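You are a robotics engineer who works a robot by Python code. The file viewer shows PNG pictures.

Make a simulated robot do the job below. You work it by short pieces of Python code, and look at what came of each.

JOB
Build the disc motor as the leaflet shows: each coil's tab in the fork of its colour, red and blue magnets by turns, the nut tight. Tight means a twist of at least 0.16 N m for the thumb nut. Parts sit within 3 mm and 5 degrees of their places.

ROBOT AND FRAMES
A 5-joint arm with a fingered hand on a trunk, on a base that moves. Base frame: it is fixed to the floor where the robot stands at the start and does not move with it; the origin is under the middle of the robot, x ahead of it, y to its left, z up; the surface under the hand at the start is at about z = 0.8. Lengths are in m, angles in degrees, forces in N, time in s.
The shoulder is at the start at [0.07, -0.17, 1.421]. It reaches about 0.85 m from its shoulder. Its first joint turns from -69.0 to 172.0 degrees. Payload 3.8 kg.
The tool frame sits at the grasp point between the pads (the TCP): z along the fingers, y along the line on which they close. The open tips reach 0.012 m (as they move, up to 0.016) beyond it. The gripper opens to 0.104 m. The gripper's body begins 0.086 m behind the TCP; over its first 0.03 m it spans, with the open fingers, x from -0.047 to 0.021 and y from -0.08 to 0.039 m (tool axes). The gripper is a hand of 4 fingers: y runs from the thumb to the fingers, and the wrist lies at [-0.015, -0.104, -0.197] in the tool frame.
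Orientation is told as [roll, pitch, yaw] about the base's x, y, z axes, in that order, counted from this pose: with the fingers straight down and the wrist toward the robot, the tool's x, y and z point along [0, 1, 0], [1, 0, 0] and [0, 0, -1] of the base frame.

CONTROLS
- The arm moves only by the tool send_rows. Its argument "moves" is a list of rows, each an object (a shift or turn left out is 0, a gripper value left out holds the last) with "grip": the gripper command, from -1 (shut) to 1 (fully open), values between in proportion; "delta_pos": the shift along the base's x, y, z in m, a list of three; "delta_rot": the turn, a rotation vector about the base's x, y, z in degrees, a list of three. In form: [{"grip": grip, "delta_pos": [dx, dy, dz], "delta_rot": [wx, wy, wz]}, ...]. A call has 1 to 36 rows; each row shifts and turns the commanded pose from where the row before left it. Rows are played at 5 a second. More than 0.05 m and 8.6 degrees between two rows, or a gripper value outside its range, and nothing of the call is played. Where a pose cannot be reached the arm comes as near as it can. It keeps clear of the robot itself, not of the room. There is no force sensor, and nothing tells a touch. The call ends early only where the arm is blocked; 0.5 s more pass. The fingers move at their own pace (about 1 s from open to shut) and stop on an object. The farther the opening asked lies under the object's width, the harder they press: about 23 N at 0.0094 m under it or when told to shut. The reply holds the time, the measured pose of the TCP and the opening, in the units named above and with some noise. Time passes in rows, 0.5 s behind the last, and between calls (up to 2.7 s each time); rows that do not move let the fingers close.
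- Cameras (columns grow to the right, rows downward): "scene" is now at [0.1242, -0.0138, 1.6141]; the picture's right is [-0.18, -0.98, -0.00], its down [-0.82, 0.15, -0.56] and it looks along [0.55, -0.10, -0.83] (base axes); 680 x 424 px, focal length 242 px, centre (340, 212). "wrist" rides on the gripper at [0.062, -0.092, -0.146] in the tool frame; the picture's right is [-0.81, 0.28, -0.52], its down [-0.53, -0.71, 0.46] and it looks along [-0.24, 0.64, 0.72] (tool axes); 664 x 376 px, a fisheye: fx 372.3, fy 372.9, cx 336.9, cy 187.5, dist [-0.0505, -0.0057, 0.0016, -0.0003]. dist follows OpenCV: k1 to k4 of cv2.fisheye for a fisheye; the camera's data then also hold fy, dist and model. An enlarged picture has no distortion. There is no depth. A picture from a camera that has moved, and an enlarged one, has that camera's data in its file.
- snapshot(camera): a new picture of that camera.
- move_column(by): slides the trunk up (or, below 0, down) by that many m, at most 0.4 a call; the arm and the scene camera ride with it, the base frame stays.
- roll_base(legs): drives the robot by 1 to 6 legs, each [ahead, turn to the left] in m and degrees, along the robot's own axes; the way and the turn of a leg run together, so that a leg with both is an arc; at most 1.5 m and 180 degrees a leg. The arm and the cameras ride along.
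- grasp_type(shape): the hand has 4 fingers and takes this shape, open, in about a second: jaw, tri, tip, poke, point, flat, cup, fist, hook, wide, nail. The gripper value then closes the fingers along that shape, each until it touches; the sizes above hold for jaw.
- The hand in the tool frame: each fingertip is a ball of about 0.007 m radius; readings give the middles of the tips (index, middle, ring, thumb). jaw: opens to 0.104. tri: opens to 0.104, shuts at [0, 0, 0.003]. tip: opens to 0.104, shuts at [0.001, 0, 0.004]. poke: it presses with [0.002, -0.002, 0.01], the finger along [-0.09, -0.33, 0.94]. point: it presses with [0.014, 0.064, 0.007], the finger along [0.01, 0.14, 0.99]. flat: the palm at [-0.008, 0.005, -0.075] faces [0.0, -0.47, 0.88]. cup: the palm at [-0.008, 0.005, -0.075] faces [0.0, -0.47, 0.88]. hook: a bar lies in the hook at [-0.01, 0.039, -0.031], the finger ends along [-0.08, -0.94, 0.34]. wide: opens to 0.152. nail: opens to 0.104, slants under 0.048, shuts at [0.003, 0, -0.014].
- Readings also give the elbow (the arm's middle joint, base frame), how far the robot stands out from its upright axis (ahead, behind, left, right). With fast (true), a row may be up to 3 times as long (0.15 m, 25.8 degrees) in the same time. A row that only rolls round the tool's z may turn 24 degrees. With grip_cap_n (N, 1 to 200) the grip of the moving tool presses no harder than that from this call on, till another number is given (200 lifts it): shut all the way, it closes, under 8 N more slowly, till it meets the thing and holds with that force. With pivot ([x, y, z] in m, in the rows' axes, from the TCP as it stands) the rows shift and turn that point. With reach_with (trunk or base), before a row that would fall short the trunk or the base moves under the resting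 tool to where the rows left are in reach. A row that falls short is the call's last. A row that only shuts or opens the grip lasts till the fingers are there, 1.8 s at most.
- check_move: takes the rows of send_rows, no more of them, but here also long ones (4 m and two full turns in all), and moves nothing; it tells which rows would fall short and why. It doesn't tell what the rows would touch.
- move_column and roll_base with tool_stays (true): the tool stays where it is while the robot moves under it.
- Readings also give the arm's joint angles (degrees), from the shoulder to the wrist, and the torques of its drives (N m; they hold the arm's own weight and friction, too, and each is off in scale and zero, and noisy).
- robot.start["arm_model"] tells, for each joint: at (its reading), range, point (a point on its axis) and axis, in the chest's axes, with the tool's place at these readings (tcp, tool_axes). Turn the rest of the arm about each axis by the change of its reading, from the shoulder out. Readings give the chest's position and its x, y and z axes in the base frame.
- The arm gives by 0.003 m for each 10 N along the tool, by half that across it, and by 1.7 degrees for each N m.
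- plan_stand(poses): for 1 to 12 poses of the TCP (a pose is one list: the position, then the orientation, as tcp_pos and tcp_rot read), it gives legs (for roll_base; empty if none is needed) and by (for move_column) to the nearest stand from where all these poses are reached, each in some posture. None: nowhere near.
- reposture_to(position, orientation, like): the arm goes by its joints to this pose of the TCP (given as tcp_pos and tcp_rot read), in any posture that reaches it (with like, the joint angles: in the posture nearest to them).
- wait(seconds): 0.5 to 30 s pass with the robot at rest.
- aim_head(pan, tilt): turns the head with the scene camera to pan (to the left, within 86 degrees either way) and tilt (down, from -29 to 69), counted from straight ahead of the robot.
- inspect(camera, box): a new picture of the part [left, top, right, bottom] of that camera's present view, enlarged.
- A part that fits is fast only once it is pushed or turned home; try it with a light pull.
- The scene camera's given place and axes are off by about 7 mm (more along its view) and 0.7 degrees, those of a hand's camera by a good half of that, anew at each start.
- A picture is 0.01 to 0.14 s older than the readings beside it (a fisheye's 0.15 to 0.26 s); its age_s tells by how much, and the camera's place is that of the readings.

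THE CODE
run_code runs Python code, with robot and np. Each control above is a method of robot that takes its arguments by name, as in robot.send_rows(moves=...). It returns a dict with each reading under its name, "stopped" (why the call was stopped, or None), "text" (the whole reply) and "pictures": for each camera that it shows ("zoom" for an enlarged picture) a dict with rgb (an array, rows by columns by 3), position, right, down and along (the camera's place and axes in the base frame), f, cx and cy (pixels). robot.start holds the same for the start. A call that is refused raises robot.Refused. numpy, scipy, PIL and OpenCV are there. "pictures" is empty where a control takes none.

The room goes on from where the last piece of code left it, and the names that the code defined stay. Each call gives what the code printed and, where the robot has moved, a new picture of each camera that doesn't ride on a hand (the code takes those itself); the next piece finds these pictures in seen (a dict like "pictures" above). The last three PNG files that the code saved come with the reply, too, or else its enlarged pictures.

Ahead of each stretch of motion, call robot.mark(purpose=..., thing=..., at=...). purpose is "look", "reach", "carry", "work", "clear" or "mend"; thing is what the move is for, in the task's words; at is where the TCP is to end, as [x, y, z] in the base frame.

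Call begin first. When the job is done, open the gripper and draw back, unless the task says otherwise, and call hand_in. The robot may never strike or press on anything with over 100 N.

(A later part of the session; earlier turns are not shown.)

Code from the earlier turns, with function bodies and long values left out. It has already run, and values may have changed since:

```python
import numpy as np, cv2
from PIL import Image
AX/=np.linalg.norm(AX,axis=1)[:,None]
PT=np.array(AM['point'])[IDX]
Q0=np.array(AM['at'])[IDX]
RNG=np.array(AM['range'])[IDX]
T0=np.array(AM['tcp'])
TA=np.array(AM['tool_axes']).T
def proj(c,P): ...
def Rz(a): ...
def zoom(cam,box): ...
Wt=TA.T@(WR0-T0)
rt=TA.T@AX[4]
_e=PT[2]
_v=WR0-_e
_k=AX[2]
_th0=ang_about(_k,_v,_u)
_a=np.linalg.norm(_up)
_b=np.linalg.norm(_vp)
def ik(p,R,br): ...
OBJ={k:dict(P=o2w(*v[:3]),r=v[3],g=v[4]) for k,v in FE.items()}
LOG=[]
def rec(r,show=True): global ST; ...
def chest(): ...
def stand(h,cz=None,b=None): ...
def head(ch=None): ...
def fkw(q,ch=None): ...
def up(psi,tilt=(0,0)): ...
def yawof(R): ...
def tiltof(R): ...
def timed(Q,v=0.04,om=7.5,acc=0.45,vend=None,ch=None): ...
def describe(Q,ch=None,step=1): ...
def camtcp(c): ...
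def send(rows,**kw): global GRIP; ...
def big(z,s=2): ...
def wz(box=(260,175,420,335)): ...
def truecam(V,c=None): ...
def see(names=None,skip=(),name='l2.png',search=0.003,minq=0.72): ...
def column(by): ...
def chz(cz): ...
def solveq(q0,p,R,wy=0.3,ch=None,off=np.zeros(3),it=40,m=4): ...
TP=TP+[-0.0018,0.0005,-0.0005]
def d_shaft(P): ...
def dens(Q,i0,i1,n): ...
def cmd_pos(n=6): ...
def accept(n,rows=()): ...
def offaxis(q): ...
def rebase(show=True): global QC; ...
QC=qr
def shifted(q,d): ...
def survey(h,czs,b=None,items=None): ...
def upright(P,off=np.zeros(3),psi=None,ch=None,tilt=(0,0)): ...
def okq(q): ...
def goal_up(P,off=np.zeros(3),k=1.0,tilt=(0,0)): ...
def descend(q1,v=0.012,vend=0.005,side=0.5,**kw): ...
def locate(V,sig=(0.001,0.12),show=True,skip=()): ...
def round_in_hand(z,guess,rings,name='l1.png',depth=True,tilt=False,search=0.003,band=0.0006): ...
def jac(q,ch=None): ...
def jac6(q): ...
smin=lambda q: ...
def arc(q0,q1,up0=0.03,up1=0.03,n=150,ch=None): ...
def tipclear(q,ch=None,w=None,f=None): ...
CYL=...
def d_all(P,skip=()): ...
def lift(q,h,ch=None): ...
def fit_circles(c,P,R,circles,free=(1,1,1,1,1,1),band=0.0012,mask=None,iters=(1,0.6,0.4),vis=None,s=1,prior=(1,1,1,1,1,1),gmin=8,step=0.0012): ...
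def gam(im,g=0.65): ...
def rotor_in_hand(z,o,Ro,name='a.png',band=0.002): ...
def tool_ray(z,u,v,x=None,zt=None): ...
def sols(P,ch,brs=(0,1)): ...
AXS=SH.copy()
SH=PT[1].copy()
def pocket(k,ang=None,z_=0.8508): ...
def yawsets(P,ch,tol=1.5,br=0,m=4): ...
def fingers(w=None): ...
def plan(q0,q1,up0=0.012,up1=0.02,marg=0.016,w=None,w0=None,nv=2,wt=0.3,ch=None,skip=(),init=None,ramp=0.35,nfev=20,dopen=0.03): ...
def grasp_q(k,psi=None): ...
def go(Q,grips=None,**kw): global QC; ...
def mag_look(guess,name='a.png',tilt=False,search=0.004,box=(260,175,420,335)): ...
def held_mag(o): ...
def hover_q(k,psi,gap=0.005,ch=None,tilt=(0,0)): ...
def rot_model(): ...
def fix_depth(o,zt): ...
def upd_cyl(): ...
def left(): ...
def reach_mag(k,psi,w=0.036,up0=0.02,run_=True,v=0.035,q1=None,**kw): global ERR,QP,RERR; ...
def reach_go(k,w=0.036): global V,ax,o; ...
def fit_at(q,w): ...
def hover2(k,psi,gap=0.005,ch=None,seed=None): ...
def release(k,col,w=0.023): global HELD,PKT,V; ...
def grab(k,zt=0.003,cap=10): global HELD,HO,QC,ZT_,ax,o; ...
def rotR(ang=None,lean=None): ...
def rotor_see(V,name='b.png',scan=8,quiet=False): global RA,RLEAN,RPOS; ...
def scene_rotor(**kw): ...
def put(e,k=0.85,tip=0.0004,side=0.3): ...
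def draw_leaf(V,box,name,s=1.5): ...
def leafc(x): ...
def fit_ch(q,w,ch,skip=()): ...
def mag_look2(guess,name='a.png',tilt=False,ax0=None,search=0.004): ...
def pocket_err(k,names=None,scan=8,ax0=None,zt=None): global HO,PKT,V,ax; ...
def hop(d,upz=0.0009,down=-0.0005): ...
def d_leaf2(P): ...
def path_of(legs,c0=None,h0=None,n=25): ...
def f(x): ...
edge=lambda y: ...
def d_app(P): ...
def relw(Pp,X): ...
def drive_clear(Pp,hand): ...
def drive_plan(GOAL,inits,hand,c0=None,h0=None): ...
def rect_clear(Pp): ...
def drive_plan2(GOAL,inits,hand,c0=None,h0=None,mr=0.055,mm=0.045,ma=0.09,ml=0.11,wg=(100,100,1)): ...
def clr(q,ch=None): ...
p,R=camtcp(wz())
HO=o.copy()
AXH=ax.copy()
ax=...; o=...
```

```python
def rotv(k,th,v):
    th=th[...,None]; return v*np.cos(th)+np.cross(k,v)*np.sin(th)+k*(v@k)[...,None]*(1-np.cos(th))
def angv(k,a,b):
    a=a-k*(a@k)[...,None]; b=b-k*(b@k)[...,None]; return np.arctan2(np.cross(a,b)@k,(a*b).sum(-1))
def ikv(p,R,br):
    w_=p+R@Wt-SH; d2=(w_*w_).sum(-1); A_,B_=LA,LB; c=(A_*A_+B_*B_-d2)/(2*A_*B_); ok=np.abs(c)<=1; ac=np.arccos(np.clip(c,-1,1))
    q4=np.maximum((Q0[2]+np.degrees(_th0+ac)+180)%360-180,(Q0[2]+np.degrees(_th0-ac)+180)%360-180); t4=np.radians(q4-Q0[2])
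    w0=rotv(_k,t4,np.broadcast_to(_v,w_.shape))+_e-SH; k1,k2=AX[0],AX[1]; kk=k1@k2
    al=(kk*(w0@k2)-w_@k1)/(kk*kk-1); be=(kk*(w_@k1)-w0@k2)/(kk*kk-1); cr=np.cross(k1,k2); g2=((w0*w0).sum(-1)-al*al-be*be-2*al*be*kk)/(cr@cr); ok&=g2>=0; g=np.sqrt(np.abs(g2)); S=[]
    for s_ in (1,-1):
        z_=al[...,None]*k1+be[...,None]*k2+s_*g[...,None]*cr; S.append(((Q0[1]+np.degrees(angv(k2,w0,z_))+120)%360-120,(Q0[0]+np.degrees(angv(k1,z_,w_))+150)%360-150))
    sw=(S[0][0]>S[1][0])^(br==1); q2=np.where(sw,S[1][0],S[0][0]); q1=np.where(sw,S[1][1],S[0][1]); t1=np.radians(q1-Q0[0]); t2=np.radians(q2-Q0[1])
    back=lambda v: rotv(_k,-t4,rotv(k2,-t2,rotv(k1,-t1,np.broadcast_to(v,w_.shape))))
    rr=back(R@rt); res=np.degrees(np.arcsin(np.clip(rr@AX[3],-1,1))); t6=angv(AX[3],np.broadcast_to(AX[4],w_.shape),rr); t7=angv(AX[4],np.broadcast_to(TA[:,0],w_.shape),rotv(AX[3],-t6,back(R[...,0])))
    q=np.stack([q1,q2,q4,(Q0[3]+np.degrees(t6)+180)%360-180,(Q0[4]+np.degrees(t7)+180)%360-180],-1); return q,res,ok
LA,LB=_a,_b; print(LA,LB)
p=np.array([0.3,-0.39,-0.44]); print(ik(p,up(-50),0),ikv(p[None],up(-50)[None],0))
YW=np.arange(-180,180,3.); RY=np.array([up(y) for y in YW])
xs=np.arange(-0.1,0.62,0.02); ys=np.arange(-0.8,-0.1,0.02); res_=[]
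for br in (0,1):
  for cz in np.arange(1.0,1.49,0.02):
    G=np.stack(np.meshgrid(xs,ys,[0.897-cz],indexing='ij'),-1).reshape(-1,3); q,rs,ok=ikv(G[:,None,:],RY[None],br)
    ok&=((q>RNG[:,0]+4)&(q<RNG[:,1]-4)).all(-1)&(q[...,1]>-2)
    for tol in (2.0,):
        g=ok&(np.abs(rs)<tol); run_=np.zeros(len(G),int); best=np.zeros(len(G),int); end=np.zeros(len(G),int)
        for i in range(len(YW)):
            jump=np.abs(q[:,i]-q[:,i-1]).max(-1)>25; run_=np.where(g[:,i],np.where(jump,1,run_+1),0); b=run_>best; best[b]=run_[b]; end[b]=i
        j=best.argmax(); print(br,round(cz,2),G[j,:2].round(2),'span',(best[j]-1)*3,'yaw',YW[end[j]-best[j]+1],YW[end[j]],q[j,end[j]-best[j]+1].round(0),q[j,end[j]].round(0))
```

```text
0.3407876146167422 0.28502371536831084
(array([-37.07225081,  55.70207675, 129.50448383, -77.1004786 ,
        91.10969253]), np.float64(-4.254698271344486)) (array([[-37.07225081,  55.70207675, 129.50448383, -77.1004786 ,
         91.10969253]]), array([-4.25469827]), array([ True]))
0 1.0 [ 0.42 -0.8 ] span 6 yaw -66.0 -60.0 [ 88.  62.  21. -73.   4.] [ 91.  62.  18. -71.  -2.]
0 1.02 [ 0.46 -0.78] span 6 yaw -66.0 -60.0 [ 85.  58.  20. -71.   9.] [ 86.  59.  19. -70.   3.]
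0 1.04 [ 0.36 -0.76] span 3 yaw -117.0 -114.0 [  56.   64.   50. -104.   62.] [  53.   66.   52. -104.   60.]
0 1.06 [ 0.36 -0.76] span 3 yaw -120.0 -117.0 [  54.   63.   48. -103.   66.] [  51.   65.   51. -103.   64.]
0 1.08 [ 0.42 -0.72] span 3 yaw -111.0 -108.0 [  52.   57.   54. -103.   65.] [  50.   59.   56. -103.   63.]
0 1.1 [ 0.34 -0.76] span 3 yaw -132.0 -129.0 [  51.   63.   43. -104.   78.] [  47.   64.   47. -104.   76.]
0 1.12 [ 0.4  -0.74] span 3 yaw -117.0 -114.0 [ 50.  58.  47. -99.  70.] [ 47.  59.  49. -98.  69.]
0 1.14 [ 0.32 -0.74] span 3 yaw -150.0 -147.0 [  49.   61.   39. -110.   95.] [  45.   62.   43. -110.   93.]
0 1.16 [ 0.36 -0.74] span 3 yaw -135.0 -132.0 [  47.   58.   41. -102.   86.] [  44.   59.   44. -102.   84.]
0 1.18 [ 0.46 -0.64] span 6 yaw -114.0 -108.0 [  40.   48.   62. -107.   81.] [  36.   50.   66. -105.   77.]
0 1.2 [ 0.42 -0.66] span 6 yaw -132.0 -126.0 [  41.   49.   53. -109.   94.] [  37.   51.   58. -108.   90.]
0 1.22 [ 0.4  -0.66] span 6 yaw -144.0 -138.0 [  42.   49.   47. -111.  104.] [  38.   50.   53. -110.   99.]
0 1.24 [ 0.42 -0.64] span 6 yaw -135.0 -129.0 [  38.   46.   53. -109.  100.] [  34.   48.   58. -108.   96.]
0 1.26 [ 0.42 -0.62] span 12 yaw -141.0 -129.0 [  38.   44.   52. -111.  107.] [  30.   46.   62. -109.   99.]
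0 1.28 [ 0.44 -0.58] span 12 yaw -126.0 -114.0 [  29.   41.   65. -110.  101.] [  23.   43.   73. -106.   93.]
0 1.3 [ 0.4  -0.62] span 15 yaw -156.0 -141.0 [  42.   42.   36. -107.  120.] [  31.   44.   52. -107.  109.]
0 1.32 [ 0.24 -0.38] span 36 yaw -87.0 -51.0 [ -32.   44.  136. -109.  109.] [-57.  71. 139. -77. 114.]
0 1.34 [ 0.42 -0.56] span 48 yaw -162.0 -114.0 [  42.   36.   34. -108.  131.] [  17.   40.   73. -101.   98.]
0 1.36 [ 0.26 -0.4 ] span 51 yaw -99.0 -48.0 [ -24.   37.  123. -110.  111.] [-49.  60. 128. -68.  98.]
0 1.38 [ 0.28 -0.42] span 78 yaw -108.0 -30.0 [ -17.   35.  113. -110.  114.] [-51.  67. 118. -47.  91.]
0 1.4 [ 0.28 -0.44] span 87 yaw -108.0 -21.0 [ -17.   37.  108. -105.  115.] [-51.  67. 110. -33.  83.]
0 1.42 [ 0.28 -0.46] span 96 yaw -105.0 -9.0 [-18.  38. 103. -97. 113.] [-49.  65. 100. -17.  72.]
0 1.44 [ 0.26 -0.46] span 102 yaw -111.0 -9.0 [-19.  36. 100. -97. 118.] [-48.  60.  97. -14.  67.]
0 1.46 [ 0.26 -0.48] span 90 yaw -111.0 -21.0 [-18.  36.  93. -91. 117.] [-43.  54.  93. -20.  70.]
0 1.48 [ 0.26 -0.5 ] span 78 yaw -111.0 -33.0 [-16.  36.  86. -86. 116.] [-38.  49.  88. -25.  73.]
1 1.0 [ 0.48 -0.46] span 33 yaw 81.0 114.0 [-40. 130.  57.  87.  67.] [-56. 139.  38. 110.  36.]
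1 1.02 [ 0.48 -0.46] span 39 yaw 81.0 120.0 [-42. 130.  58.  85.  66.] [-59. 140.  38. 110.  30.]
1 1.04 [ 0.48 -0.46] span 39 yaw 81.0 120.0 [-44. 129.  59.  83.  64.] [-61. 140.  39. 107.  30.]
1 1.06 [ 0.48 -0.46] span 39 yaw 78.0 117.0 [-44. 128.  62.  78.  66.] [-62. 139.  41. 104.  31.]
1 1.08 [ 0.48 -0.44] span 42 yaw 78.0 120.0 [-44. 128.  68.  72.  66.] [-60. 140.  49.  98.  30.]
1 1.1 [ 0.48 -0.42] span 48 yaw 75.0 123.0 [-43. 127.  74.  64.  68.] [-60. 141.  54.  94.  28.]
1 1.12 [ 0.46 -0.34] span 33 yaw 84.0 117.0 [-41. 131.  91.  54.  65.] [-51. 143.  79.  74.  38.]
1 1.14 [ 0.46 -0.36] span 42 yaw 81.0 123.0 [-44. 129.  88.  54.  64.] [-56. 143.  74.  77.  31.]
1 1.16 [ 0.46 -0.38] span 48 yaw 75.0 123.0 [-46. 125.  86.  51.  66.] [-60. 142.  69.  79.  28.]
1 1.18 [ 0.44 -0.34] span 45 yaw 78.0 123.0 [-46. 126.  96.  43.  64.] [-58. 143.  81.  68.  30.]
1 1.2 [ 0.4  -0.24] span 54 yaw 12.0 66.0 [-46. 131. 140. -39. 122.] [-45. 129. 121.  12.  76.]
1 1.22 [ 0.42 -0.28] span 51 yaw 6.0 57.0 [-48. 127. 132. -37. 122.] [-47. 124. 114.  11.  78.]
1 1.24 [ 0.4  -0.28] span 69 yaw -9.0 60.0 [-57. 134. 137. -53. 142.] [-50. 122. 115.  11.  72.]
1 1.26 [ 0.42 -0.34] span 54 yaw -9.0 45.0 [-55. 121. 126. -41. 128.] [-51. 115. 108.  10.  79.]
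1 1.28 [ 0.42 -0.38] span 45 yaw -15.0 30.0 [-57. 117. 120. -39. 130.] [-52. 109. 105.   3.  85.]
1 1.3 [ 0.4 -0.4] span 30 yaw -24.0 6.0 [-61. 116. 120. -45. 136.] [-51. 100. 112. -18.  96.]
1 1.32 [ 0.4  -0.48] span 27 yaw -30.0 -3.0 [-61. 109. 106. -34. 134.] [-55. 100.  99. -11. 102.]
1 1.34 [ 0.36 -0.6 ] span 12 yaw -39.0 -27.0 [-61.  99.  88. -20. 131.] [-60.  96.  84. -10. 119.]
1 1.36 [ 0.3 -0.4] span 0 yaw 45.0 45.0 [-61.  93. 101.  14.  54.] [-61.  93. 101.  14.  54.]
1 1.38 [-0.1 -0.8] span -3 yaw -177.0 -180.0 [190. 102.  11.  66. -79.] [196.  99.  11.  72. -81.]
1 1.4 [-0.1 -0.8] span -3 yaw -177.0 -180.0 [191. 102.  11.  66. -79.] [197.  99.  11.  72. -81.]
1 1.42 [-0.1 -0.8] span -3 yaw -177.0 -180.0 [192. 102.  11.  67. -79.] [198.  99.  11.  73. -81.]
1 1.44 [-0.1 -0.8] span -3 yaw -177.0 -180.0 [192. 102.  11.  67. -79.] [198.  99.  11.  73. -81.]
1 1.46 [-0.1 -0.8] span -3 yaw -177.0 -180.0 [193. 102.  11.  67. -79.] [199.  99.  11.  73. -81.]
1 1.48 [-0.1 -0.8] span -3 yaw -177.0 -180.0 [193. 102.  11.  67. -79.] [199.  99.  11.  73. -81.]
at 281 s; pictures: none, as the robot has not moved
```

```python
TG={'k5':pocket(5)+[0,0,0.016],'cover':np.r_[OBJ['ring']['P'][:2],0.817],'coverP':np.r_[AXS[:2],0.878],'bR':np.r_[OBJ['bR']['P'][:2],0.812],'bRP':np.r_[AXS[:2],0.89],'nut':np.r_[OBJ['nut']['P'][:2],0.815]}
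def zeros_(P,ch,tilt=(0,0),br=0):
    Yw=np.arange(-180,181,2.); Rr=np.array([ch[1].T@up(y,tilt) for y in Yw]); q,rs,ok=ikv((ch[1].T@(P-ch[0]))[None],Rr,br); ok&=((q>RNG[:,0]+3)&(q<RNG[:,1]-3)).all(-1)&(q[:,1]>-2); out=[]
    for i in range(len(Yw)-1):
        if ok[i] and ok[i+1] and rs[i]*rs[i+1]<=0: out.append((int(Yw[i]+1),q[i].round(0)))
    return out
for h in (50,60,70,78):
    b=AXS[:2]-Rz(h)[:2,:2]@[0.27,-0.46]; print('h',h,b.round(3),rect_clear(np.array([[*b,h]])).round(2))
    for n,P in TG.items():
        print('  ',n,[(cz,[y for y,q in zeros_(P,stand(h,cz,b),(-3.3,0) if n=='k5' else (0,0))]) for cz in (1.2,1.25,1.3,1.35,1.38,1.41,1.44,1.47)])
```

```text
h 50 [0.03  0.026] [[0.21 0.29 0.34 1.04 1.02]]
   k5 [(1.2, []), (1.25, []), (1.3, []), (1.35, [-13, 91]), (1.38, [-21, 71]), (1.41, [-43, 53]), (1.44, [-65, 37]), (1.47, [-77, 29])]
   cover [(1.2, []), (1.25, [77]), (1.3, [55]), (1.35, [-7, 29]), (1.38, []), (1.41, []), (1.44, []), (1.47, [])]
   coverP [(1.2, []), (1.25, []), (1.3, []), (1.35, [3]), (1.38, [5, 69]), (1.41, [-41, 29]), (1.44, [-67, 15]), (1.47, [-79, 15])]
   bR [(1.2, [7]), (1.25, []), (1.3, []), (1.35, []), (1.38, []), (1.41, []), (1.44, []), (1.47, [])]
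   bRP [(1.2, []), (1.25, []), (1.3, []), (1.35, []), (1.38, [5, 83]), (1.41, [1, 49]), (1.44, [-61, 17]), (1.47, [-75, 15])]
   nut [(1.2, []), (1.25, []), (1.3, []), (1.35, []), (1.38, []), (1.41, [-49]), (1.44, [-49]), (1.47, [])]
h 60 [ 0.023 -0.067] [[0.27 0.22 0.25 0.95 0.98]]
   k5 [(1.2, []), (1.25, []), (1.3, []), (1.35, [-5]), (1.38, [-15, 85]), (1.41, [-37, 65]), (1.44, [-55, 51]), (1.47, [-67, 41])]
   cover [(1.2, []), (1.25, []), (1.3, [77]), (1.35, [-11, 55]), (1.38, [-7, 39]), (1.41, [-1, 21]), (1.44, []), (1.47, [])]
   coverP [(1.2, []), (1.25, []), (1.3, []), (1.35, [13]), (1.38, [15, 79]), (1.41, [-31, 39]), (1.44, [-57, 25]), (1.47, [-69, 25])]
   bR [(1.2, []), (1.25, []), (1.3, [-13, 1]), (1.35, []), (1.38, []), (1.41, []), (1.44, []), (1.47, [])]
   bRP [(1.2, []), (1.25, []), (1.3, []), (1.35, []), (1.38, [15, 93]), (1.41, [11, 59]), (1.44, [-51, 27]), (1.47, [-65, 25])]
   nut [(1.2, []), (1.25, []), (1.3, []), (1.35, []), (1.38, []), (1.41, []), (1.44, [-53]), (1.47, [-53])]
h 70 [ 0.031 -0.159] [[0.32 0.14 0.16 0.87 0.89]]
   k5 [(1.2, []), (1.25, []), (1.3, []), (1.35, [3]), (1.38, [-9, 97]), (1.41, [-29, 79]), (1.44, [-47, 63]), (1.47, [-57, 55])]
   cover [(1.2, []), (1.25, []), (1.3, []), (1.35, [77]), (1.38, [-7, 63]), (1.41, [-7, 49]), (1.44, [-11, 37]), (1.47, [-17, 27])]
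   coverP [(1.2, []), (1.25, []), (1.3, []), (1.35, [23]), (1.38, [25, 89]), (1.41, [-21, 49]), (1.44, [-47, 35]), (1.47, [-59, 35])]
   bR [(1.2, []), (1.25, []), (1.3, []), (1.35, [-15, 19]), (1.38, []), (1.41, []), (1.44, []), (1.47, [])]
   bRP [(1.2, []), (1.25, []), (1.3, []), (1.35, []), (1.38, [25, 103]), (1.41, [21, 69]), (1.44, [-41, 37]), (1.47, [-55, 35])]
   nut [(1.2, []), (1.25, []), (1.3, []), (1.35, [83]), (1.38, [71]), (1.41, []), (1.44, [-53]), (1.47, [-55])]
h 78 [ 0.05  -0.231] [[0.35 0.08 0.09 0.82 0.79]]
   k5 [(1.2, []), (1.25, []), (1.3, []), (1.35, [9]), (1.38, [-5, 107]), (1.41, [-25, 89]), (1.44, [-39, 73]), (1.47, [-51, 63])]
   cover [(1.2, []), (1.25, []), (1.3, []), (1.35, [93]), (1.38, [-5, 79]), (1.41, [-7, 67]), (1.44, [-11, 57]), (1.47, [-17, 47])]
   coverP [(1.2, []), (1.25, []), (1.3, []), (1.35, [31]), (1.38, [33, 97]), (1.41, [-13, 57]), (1.44, [-39, 43]), (1.47, [-51, 43])]
   bR [(1.2, []), (1.25, []), (1.3, []), (1.35, []), (1.38, [-17]), (1.41, [-13]), (1.44, [-9]), (1.47, [])]
   bRP [(1.2, []), (1.25, []), (1.3, []), (1.35, []), (1.38, [33, 111]), (1.41, [29, 77]), (1.44, [-33, 45]), (1.47, [-47, 43])]
   nut [(1.2, []), (1.25, []), (1.3, []), (1.35, []), (1.38, []), (1.41, [83]), (1.44, []), (1.47, [-55])]
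at 281 s; pictures: none, as the robot has not moved
```

```python
HO=o.copy(); AXH=ax.copy(); HELD=held_mag(HO)
HF=76.; BF=AXS[:2]-Rz(HF)[:2,:2]@[0.27,-0.46]; print(BF); ERR=np.zeros(3)
TL=(-3.3,-0.65); print('check lean',np.degrees((up(0,TL)@AXH)[:2]),np.degrees((up(0,(-3.3,0.65))@AXH)[:2]))
for cz in (1.35,1.36,1.37,1.38,1.39,1.40):
    ch=stand(HF,cz,BF)
    try: q=hover_q(5,0,gap=0.0,ch=ch,tilt=TL); print(cz,q.round(0),'yaw %.0f'%yawof(fkw(q,ch)[1]),fit_ch(q,0.021,ch),'smin %.3f'%smin(q))
    except Exception as e: print(cz,e)
qh=hover_q(5,0,gap=0.005,ch=stand(HF,1.375,BF),tilt=TL); ph,Rh=fkw(qh); print(ph,chest()[1].T@(ph-chest()[0]))
for dz in (0.12,0.15):
    qc_,e=solveq(qh,ph+[0,0,dz],Rh,0.1); pc_,Rc_=fkw(qc_); print(qc_.round(0),e.round(1),pc_.round(3),okq(qc_))
    Qp=np.array([QC+(qc_-QC)*t for t in np.linspace(0,1,11)])
    for q in Qp: p,R=fkw(q); print('  ',q.round(0),p.round(3),tiltof(R).round(0),round(yawof(R)),clr(q))
```

```text
[ 0.04434505 -0.21339577]
check lean [0.02466567 0.01846018] [ 0.02507795 -1.28069819]
1.35 [-53.  66. 118. -69. 121.] yaw 8 [ 3.  8. 20. 31. 44. 16. 17. 25. 35. 57.  3.  6. 13. 33. 63.] smin 0.173
1.36 [-49.  61. 116. -71. 117.] yaw 5 [ 3.  8. 20. 31. 45. 17. 18. 26. 36. 57.  2.  5. 12. 33. 62.] smin 0.223
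1.37 [-45.  56. 114. -73. 114.] yaw 1 [ 3.  9. 20. 31. 47. 18. 19. 28. 37. 58.  2.  5. 12. 31. 62.] smin 0.273
1.38 [-41.  51. 112. -77. 113.] yaw -4 [ 4. 10. 21. 32. 49. 20. 22. 30. 38. 59.  2.  5. 12. 28. 61.] smin 0.325
1.39 [-36.  47. 109. -81. 113.] yaw -11 [ 5. 11. 22. 33. 52. 22. 24. 32. 40. 60.  2.  5. 12. 25. 59.] smin 0.376
1.4 [-32.  43. 106. -86. 114.] yaw -19 [ 7. 13. 24. 34. 55. 25. 27. 35. 43. 62.  2.  5. 10. 23. 58.] smin 0.421
[ 0.7546587  -0.99397618  0.93573052] [ 0.22638365 -0.48446687 -0.50275958]
[-62.  84. 135. -98. 147.] [-1.  -5.4  3.4 13.   8.1  9.8] [ 0.753 -0.991  1.053] True
   [ 54.  12.  28. -41.   9.] [ 0.958 -0.484  1.014] [-5. -1.] 34 {'leaf': (0.042, 23), 'app': (0.237, 7), 'leaf2': (0.376, 11)}
   [ 42.  19.  39. -47.  23.] [ 0.978 -0.595  0.963] [-1. -0.] 19 {'leaf': (0.12, 24), 'app': (0.173, 7), 'leaf2': (0.298, 12)}
   [ 31.  26.  50. -53.  36.] [ 0.985 -0.704  0.935] [-0. -1.] 5 {'leaf': (0.18, 24), 'app': (0.13, 7), 'leaf2': (0.221, 26)}
   [ 19.  33.  60. -58.  50.] [ 0.982 -0.803  0.93 ] [-2. -3.] -6 {'leaf': (0.25, 24), 'app': (0.115, 7), 'leaf2': (0.144, 20)}
   [  7.  40.  71. -64.  64.] [ 0.972 -0.883  0.942] [-6. -5.] -16 {'leaf': (0.31, 24), 'app': (0.122, 7), 'leaf2': (0.066, 20)}
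   [ -4.  48.  82. -70.  78.] [ 0.955 -0.942  0.965] [-10.  -5.] -22 {'leaf': (0.356, 24), 'app': (0.145, 11), 'leaf2': (0.002, 18)}
   [-16.  55.  92. -75.  92.] [ 0.932 -0.977  0.992] [-15.  -4.] -27 {'leaf': (0.388, 24), 'app': (0.163, 12), 'leaf2': (0.006, 17)}
   [-27.  62. 103. -81. 105.] [ 0.902 -0.994  1.015] [-19.  -3.] -28 {'leaf': (0.41, 24), 'app': (0.151, 26), 'leaf2': (0.04, 16)}
   [-39.  69. 114. -87. 119.] [ 0.862 -0.998  1.032] [-21.  -1.] -29 {'leaf': (0.43, 24), 'app': (0.136, 26), 'leaf2': (0.086, 16)}
   [-50.  76. 124. -92. 133.] [ 0.812 -0.995  1.044] [-21.   0.] -28 {'leaf': (0.454, 24), 'app': (0.131, 26), 'leaf2': (0.137, 16)}
   [-62.  84. 135. -98. 147.] [ 0.753 -0.991  1.053] [-18.   1.] -27 {'leaf': (0.487, 24), 'app': (0.119, 23), 'leaf2': (0.191, 16)}
[ -40.   69.  135. -111.  112.] [-21.4   3.6  -3.9  20.2  -1.3   3.9] [ 0.772 -0.978  1.085] True
   [ 54.  12.  28. -41.   9.] [ 0.958 -0.484  1.014] [-5. -1.] 34 {'leaf': (0.042, 23), 'app': (0.237, 7), 'leaf2': (0.376, 11)}
   [ 44.  17.  39. -48.  19.] [ 0.974 -0.571  0.979] [-1. -1.] 22 {'leaf': (0.115, 19), 'app': (0.184, 7), 'leaf2': (0.316, 12)}
   [ 35.  23.  50. -55.  29.] [ 0.979 -0.657  0.958] [ 1. -2.] 12 {'leaf': (0.152, 24), 'app': (0.143, 7), 'leaf2': (0.263, 13)}
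   [ 26.  29.  60. -62.  40.] [ 0.975 -0.737  0.952] [ 1. -4.] 2 {'leaf': (0.201, 24), 'app': (0.119, 7), 'leaf2': (0.207, 22)}
   [ 16.  34.  71. -69.  50.] [ 0.964 -0.806  0.958] [-1. -7.] -7 {'leaf': (0.249, 24), 'app': (0.113, 7), 'leaf2': (0.142, 18)}
   [  7.  40.  82. -76.  61.] [ 0.946 -0.863  0.974] [-4. -9.] -14 {'leaf': (0.29, 24), 'app': (0.121, 7), 'leaf2': (0.083, 18)}
   [ -3.  46.  92. -83.  71.] [ 0.921 -0.906  0.994] [ -8. -10.] -19 {'leaf': (0.325, 24), 'app': (0.143, 7), 'leaf2': (0.052, 18)}
   [-12.  52. 103. -90.  81.] [ 0.891 -0.936  1.017] [-12. -11.] -23 {'leaf': (0.355, 24), 'app': (0.163, 11), 'leaf2': (0.064, 17)}
   [-22.  57. 114. -97.  92.] [ 0.856 -0.956  1.041] [-16. -11.] -25 {'leaf': (0.382, 24), 'app': (0.166, 26), 'leaf2': (0.095, 16)}
   [ -31.   63.  124. -104.  102.] [ 0.816 -0.969  1.063] [-19. -11.] -26 {'leaf': (0.412, 24), 'app': (0.16, 26), 'leaf2': (0.138, 16)}
   [ -40.   69.  135. -111.  112.] [ 0.772 -0.978  1.085] [-21. -10.] -26 {'leaf': (0.447, 24), 'app': (0.152, 23), 'leaf2': (0.188, 16)}
at 281 s; pictures: scene
```

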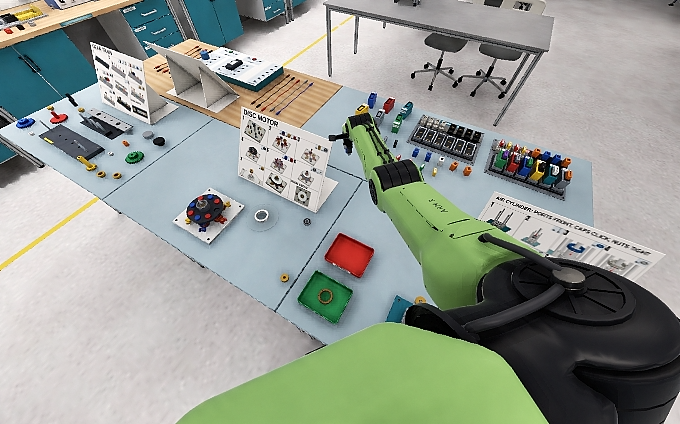

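```python
GOAL=np.r_[BF,HF]
for rel,z_ in (((0.327,-0.337),0.985),((0.36,-0.32),1.03),((0.40,-0.32),1.06)):
    P=chest()[0]+chest()[1]@[rel[0],rel[1],0]; P[2]=z_
    qc_,e=solveq(np.array([-29,38,127,-74,63.]),P,up(13,TL),0.02); print(qc_.round(0),e.round(1),okq(qc_),round(yawof(fkw(qc_)[1])))
    Qp=np.array([QC+(qc_-QC)*t for t in np.linspace(0,1,21)]); print({n:min(clr(q)[n] for q in Qp) for n in ('leaf','app','leaf2')},'zmin',min(fkw(q)[0][2] for q in Qp).round(3))
    hand=np.r_[rel,z_-0.016]; out=drive_plan2(GOAL,([-0.25,45,0.9,-20],[-0.25,10,0,30,0.85,-14],[-0.2,45,0.3,25,0.7,-45]),hand,mr=0.06,mm=0.05,ma=0.08)
```

```text
[-34.  44. 129. -64.  61.] [ -0.    0.   -0.   -0.   -0.  -10.7] True 24
{'leaf': (0.042, 23), 'app': (0.079, 23), 'leaf2': (0.178, 18)} zmin 0.937
55.805 [[-0.309, 67.855], [0.976, -37.794]] [ 5.900e-02 -1.990e-01  8.003e+01] rect [0.305 0.052 0.041 0.022 0.355] mast -0.015 app 0.116 leaf 0.249
8.613 [[-0.03, -8.417], [-0.272, 75.489], [0.94, -39.964]] [ 5.7000e-02 -2.1200e-01  7.7079e+01] rect [0.331 0.065 0.051 0.055 0.32 ] mast 0.024 app 0.058 leaf 0.202
0.291 [[-0.238, 50.73], [0.177, 16.21], [0.718, -40.909]] [ 4.40e-02 -2.13e-01  7.60e+01] rect [0.341 0.074 0.06  0.06  0.353] mast 0.050 app 0.115 leaf 0.246
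[-22.  36. 134. -83.  56.] [-0.   0.  -0.  -0.  -0.  -2.7] True 16
{'leaf': (0.042, 23), 'app': (0.076, 7), 'leaf2': (0.23, 18)} zmin 0.971
55.805 [[-0.309, 67.855], [0.976, -37.794]] [ 5.900e-02 -1.990e-01  8.003e+01] rect [0.305 0.052 0.041 0.022 0.355] mast -0.015 app 0.145 leaf 0.287
3.01 [[-0.037, -12.205], [-0.268, 79.059], [0.935, -40.316]] [ 5.1000e-02 -2.1300e-01  7.6507e+01] rect [0.336 0.074 0.051 0.052 0.307] mast 0.037 app 0.065 leaf 0.218
0.291 [[-0.238, 50.73], [0.177, 16.21], [0.718, -40.909]] [ 4.40e-02 -2.13e-01  7.60e+01] rect [0.341 0.074 0.06  0.06  0.353] mast 0.050 app 0.145 leaf 0.283
[-10.  31. 132. -94.  52.] [-0.  -0.   0.   0.   0.   1.3] True 12
{'leaf': (0.042, 23), 'app': (0.074, 7), 'leaf2': (0.261, 18)} zmin 0.998
55.805 [[-0.309, 67.855], [0.976, -37.794]] [ 5.900e-02 -1.990e-01  8.003e+01] rect [0.305 0.052 0.041 0.022 0.355] mast -0.015 app 0.189 leaf 0.308
0.354 [[-0.088, -9.455], [-0.173, 76.786], [0.887, -41.274]] [ 4.5000e-02 -2.1300e-01  7.6026e+01] rect [0.34  0.08  0.053 0.06  0.298] mast 0.049 app 0.078 leaf 0.239
0.291 [[-0.238, 50.73], [0.177, 16.21], [0.718, -40.909]] [ 4.40e-02 -2.13e-01  7.60e+01] rect [0.341 0.074 0.06  0.06  0.353] mast 0.050 app 0.188 leaf 0.303
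at 281 s; pictures: scene
```

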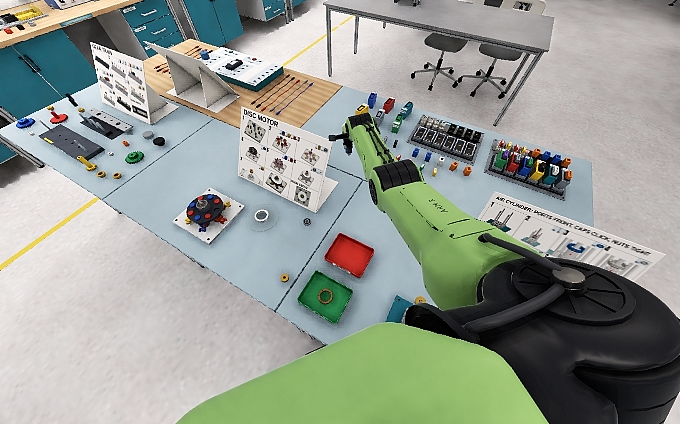

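```python
rel,z_=(0.335,-0.335),0.99; P=chest()[0]+chest()[1]@[rel[0],rel[1],0]; P[2]=z_
qc_,e=solveq(np.array([-29,38,127,-74,63.]),P,up(13,TL),0.02); print(qc_.round(0))
Qp=np.array([QC+(qc_-QC)*t for t in np.linspace(0,1,61)]); print({n:min(clr(q)[n] for q in Qp) for n in ('leaf','app','leaf2')})
go(timed(Qp,v=0.035,vend=0.02)); hand=np.r_[rel,z_-0.016]
assert ST['gripper_width']>0.009
Lg=drive_plan2(GOAL,([-0.238,50.7,0.177,16.2,0.718,-41],),hand,mr=0.065,mm=0.05,ma=0.08)[0]; Pp=path_of(Lg[:2])
r_=rec(robot.roll_base(legs=Lg[:2].tolist())); print('planned',Pp[-1].round(3),head(),r_.get('cut short')); rebase()
o,ax=mag_look2(HO,tilt=True,ax0=AXH)
out=drive_plan2(GOAL,([0.718,-41],[0.1,0,0.62,-41]),hand,mr=0.06,mm=0.05,ma=0.08)
```

```text
[-31.  42. 129. -67.  60.]
{'leaf': (0.042, 23), 'app': (0.08, 7), 'leaf2': (0.188, 18)}
t 284.8 stop None tcp [0.7099, -0.817, 0.9907] [-0.7, -3.3, 21.5] w 0.0119 q [-31.8, 42.0, 0.0, 129.4, 0.0, -67.6, 60.5] chest [0.2378, -0.8559, 1.4388] base [0.2402, -0.8572, 50.1]
q-qc [-0.38  0.48  0.39 -0.16  0.49]
rebase by [ 0.41 -0.06 -0.21] cmd-joints [ 1.31  1.32 -1.56]
0.348 [[-0.225, 48.069], [0.12, 21.041], [0.764, -43.171]] [ 4.2000e-02 -2.1400e-01  7.5908e+01] rect [0.342 0.077 0.062 0.064 0.353] mast 0.049 app 0.122 leaf 0.250
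t 288.6 stop None tcp [0.2799, -0.4997, 0.9921] [-0.6, -3.3, 89.8] w 0.0119 q [-31.7, 41.9, 0.0, 129.3, 0.0, -67.6, 60.3] chest [0.1422, -0.9532, 1.438] base [0.1409, -0.9494, 118.2]
planned [  0.14   -0.953 119.079] 118.16412217812578 None
rebase by [-0.7  -0.04  0.75] cmd-joints [-1.45  1.31 -0.47]
in tool [0.85 0.6  3.36] axis [-0.21  2.43] [(41, -0.01), (21, 0.01), (19, 0.01)]
0.357 [[0.763, -41.834]] [ 4.800e-02 -2.130e-01  7.633e+01] rect [0.337 0.07  0.057 0.252 0.377] mast 0.072 app 0.443 leaf 0.371
0.154 [[0.017, -0.045], [0.747, -42.118]] [ 4.4000e-02 -2.1400e-01  7.6002e+01] rect [0.341 0.075 0.061 0.223 0.376] mast 0.054 app 0.423 leaf 0.372
at 289 s; pictures: scene, a.png
```

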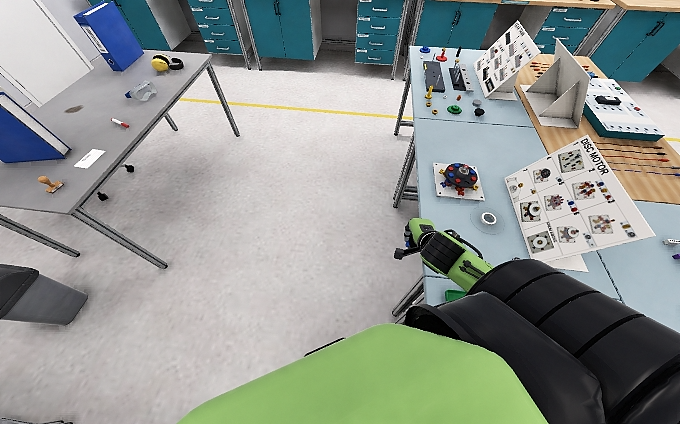

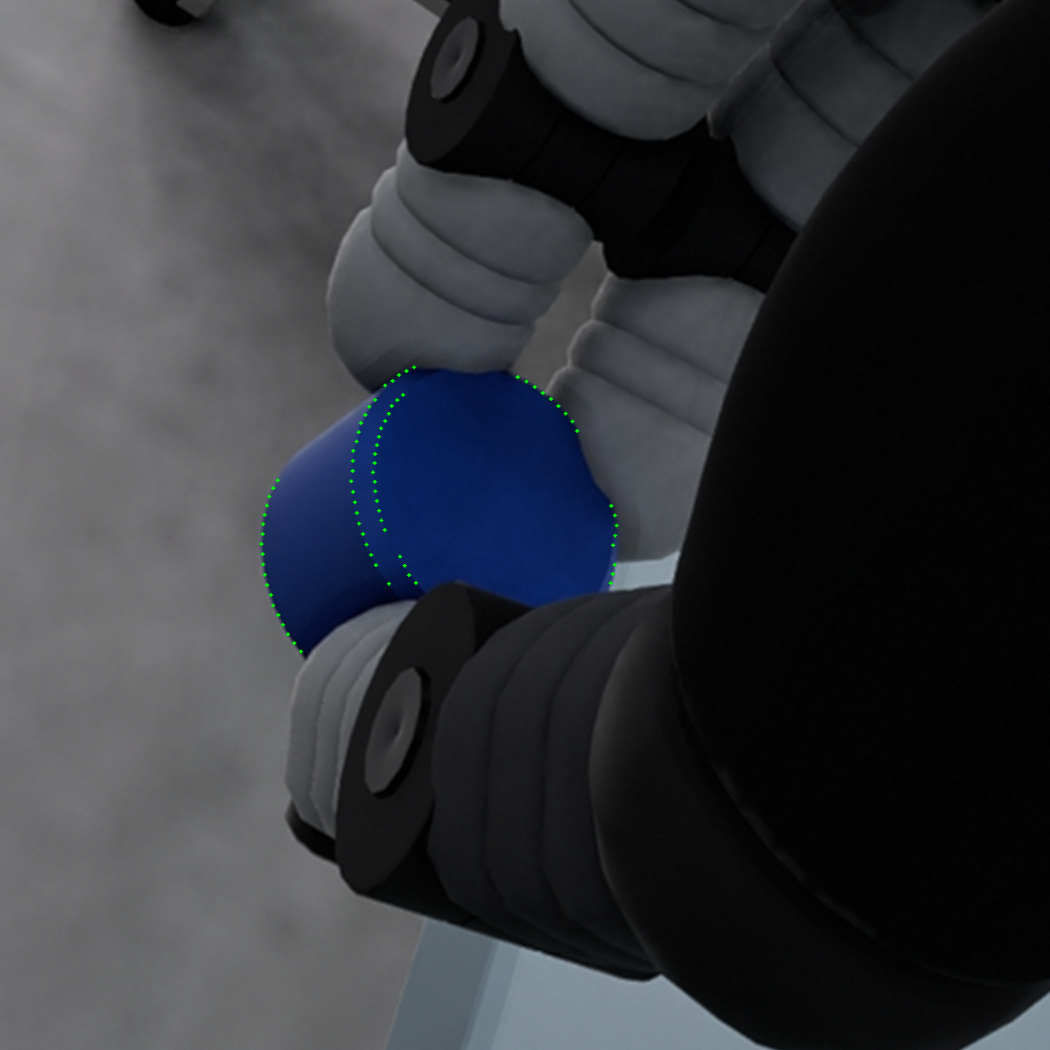

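```python
HO=o.copy(); AXH=ax.copy()
lg=[[0.762,-41.9]]; Pp=path_of(lg); r_=rec(robot.roll_base(legs=lg)); print('planned',Pp[-1].round(3),head(),r_.get('cut short')); rebase()
o,ax=mag_look2(HO,tilt=True,ax0=AXH); print('axis rel',(chest()[1].T@(np.r_[AXS[:2],0]-chest()[0]))[:2].round(3))
```

```text
t 293.1 stop None tcp [0.4458, 0.0362, 0.9903] [-0.6, -3.3, 48.5] w 0.0118 q [-31.8, 41.9, 0.0, 129.3, 0.0, -67.5, 60.4] chest [0.0422, -0.2133, 1.4384] base [0.0399, -0.2143, 76.7]
planned [ 4.9000e-02 -2.1400e-01  7.6264e+01] 76.8267376886431 None
rebase by [ 0.61 -1.89  0.22] cmd-joints [0.76 0.42 0.08]
in tool [0.86 0.6  3.27] axis [-0.05  2.43] [(33, -0.01), (24, 0.01), (19, -0.01)]
axis rel [ 0.264 -0.466]
at 293 s; pictures: scene, a.png
```

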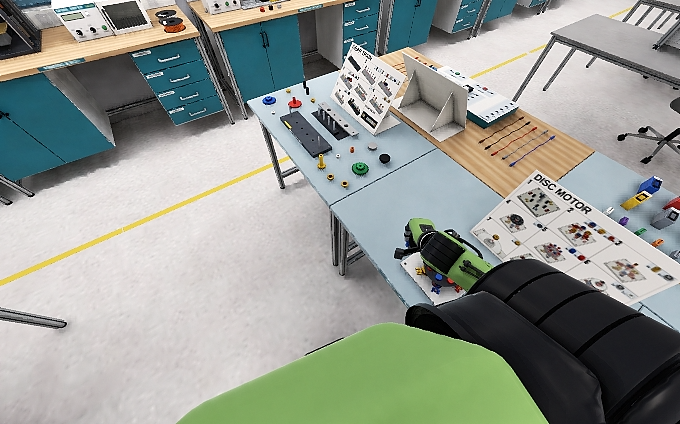

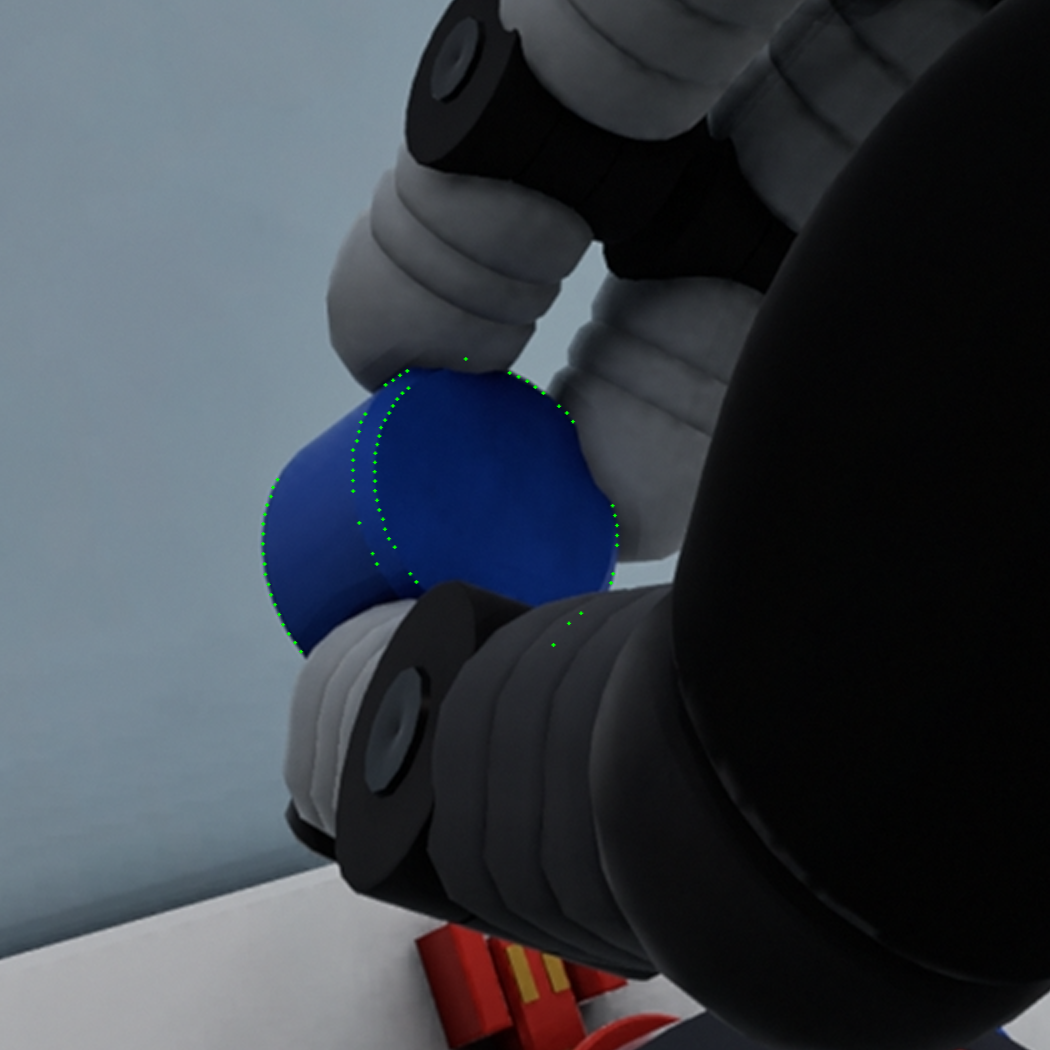

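```python
HO=o.copy(); AXH=ax.copy(); HELD=held_mag(HO); TL=(-2.4,-0.05); ERR=np.zeros(3); RERR=np.eye(3)
CZ5=1.385; qh=hover_q(5,0,gap=0.0,ch=chz(CZ5),tilt=TL); print(qh.round(0),yawof(fkw(qh)[1]),fit_ch(qh,0.021,chz(CZ5)),fkw(qh)[0])
QQ=plan(QC,qh,w=0.012,w0=0.012,up0=0.0,up1=0.0,marg=0.02); QP=timed(QQ,v=0.03,vend=0.012); describe(QP,step=2); print({n:min(clr(q)[n] for q in QP) for n in ('leaf',)})
dmin=[]
for q in QP:
    p,R=fkw(q); H=np.array(fingers(0.012)+HELD); dmin.append((d_all(p+H[:,:3]@R.T)-H[:,3]).min())
print(np.round(dmin,3))
```

```text
[-44.  54. 111. -71. 114.] 0.08227132712503397 [ 4.  9. 20. 31. 49. 19. 20. 28. 37. 58.  2.  5. 13. 31. 63.] [ 0.56918515 -0.11158601  0.92044096]
costs [np.float64(0.058), np.float64(0.058), np.float64(0.058)]
clear mm [142 138 128 115 100  82  64  49  37  27  20  22  29  35] min inner 19.8 max tilt 3.4 body [0.238 0.174 0.083]
0 [0.445 0.035 0.99 ] yaw 48.4 [-3.3 -0.7] [-32.  42. 129. -67.  60.]
2 [0.459 0.018 0.979] yaw 42.0 [-1.6 -0.2] [-34.  44. 127. -68.  68.]
4 [ 0.49  -0.024  0.958] yaw 28.4 [ 0.5 -0.4] [-38.  49. 123. -70.  84.]
6 [ 0.524 -0.066  0.941] yaw 15.6 [ 0.3 -1.3] [-42.  52. 119. -71.  99.]
8 [ 0.553 -0.096  0.927] yaw 5.5 [-1.3 -0.8] [-44.  53. 114. -71. 109.]
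10 [ 0.567 -0.11   0.921] yaw 0.7 [-2.3 -0.2] [-44.  54. 111. -71. 114.]
11 [ 0.569 -0.112  0.92 ] yaw 0.1 [-2.4 -0. ] [-44.  54. 111. -71. 114.]
{'leaf': (0.238, 17)}
[0.142 0.136 0.12  0.098 0.071 0.048 0.031 0.02  0.021 0.027 0.033 0.035]
at 293 s; pictures: none, as the robot has not moved
```

```python
robot.mark(purpose='carry',thing='blue magnet',at=(pocket(5)+[0,0,0.014]).tolist())
go(QP)
V=see(['s1','s2','s3','s4','ring'],name='c.png',search=0.005); P,R=rotor_see(V,scan=8)
s=robot.snapshot(camera='wrist')['pictures']['wrist']; Image.fromarray(gam(big(s,2))).save('a.png'); print(TP,ERR)
```

```text
t 295.6 stop None tcp [0.5686, -0.1118, 0.9207] [-0.1, -2.3, 0.1] w 0.0118 q [-44.5, 53.9, 0.0, 111.2, 0.0, -71.0, 114.6] chest [0.0422, -0.2138, 1.4384] base [0.0399, -0.2143, 76.7]
q-qc [-0.26  0.09  0.25 -0.07  0.25]
rebase by [-0.03  0.21 -0.07] cmd-joints [ 1.13  0.98 -0.44]
view shift [-0.95 -0.12 -1.36] [-0.08  0.06  0.29] {'s1': (0.12, 0.08), 's3': (0.13, 0.06)}
true tcp [ 0.5669 -0.1108  0.9203] yaw 0.38 tilt [-2.26 -0.07] err [-2.27  0.91 -0.2 ] [-0.07  0.14  0.31] true-joints [-1.14  1.9  -0.64] true-read [-1.66  1.05 -0.45]
rotor off [-0.19 -1.04  0.63] lean [-0.09 -0.1 ] angle 60.98 [188, 75, 49, 37, 7, 8, 16, 38, 22, 25, 21]
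[ 0.56693694 -0.11075249  0.92025461] [-0.00227138  0.00091418 -0.0002037 ]
at 296 s; pictures: scene, c.png, b.png, a.png
```

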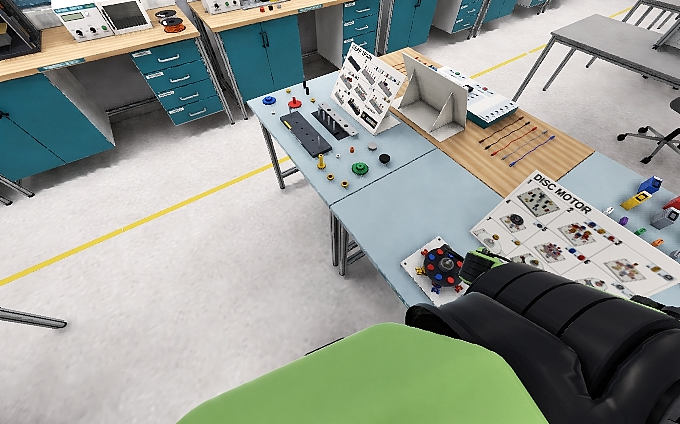

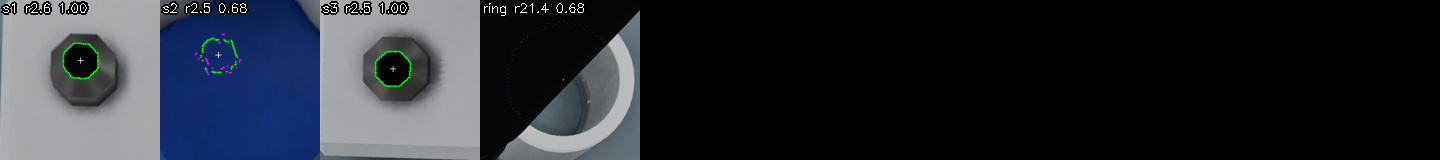

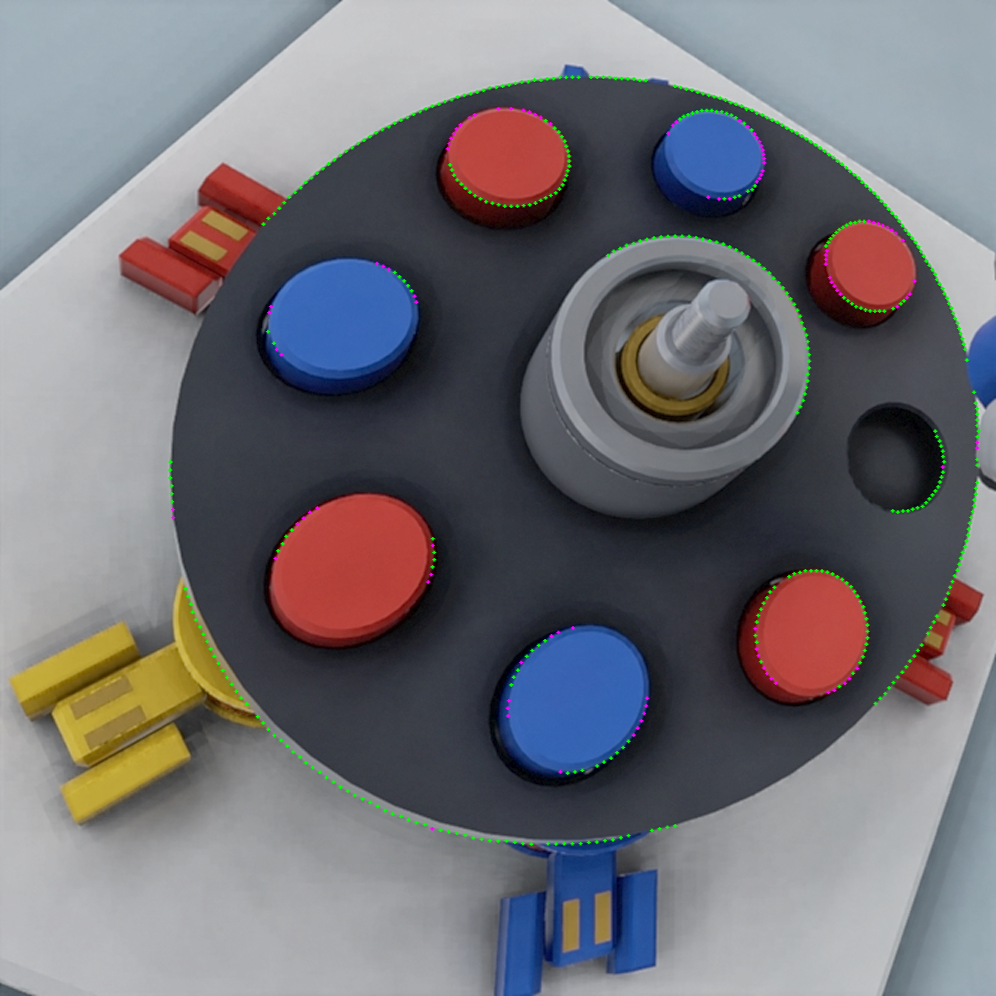

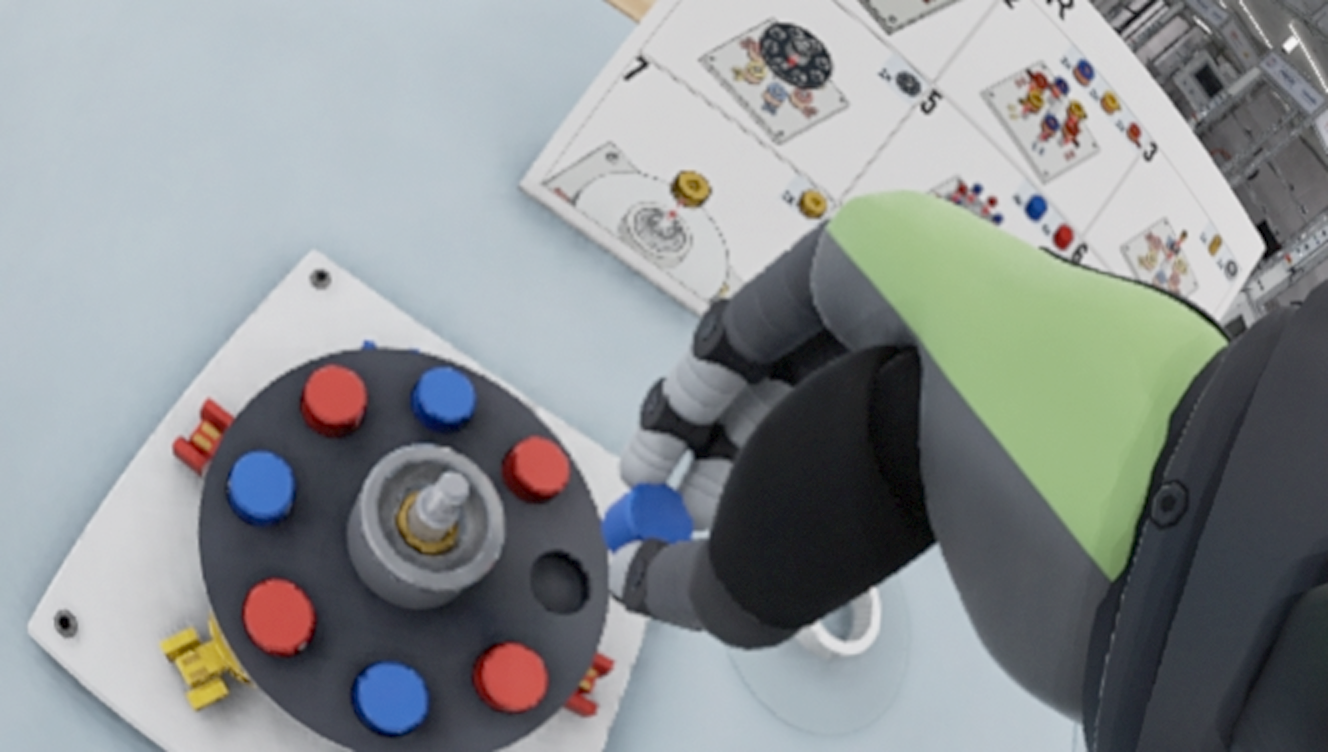

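```python
e,foot=pocket_err(5,names=['s1','s3'],scan=2,ax0=AXH)
z=zoom('wrist',(195,228,245,278)); Image.fromarray(gam(big(z,1.5))).save('c.png'); ZT=z; CT=truecam(V,z)
for zz in (0.872,0.882,0.886,0.890,0.894,0.899): print(zz,(proj(CT,np.r_[AXS[:2],zz])[0]*1.5).round(0))
```

```text
view shift [-0.95 -0.12 -1.36] [-0.08  0.06  0.29] {'s1': (0.12, 0.08), 's3': (0.13, 0.06)}
true tcp [ 0.5669 -0.1108  0.9203] yaw 0.38 tilt [-2.26 -0.07] err [-2.27  0.91 -0.2 ] [-0.07  0.14  0.31] true-joints [-1.14  1.9  -0.64] true-read [-1.67  1.05 -0.44]
rotor off [-0.19 -1.02  0.63] lean [-0.1  -0.07] angle 60.95 [190, 75, 49, 37, 7, 7, 16, 38, 21, 25, 23]
in tool [1.05 0.42 3.06] axis [0.04 2.54] [(37, 0.0), (23, -0.02), (18, 0.0)]
foot - pocket [-2.23  2.08 52.93] lean [0.3 0.1] fingertips over the disc 55.5
0.872 [439. 558.]
0.882 [496. 491.]
0.886 [519. 462.]
0.89 [544. 433.]
0.894 [569. 403.]
0.899 [602. 364.]
at 296 s; pictures: b.png, a.png, c.png
```

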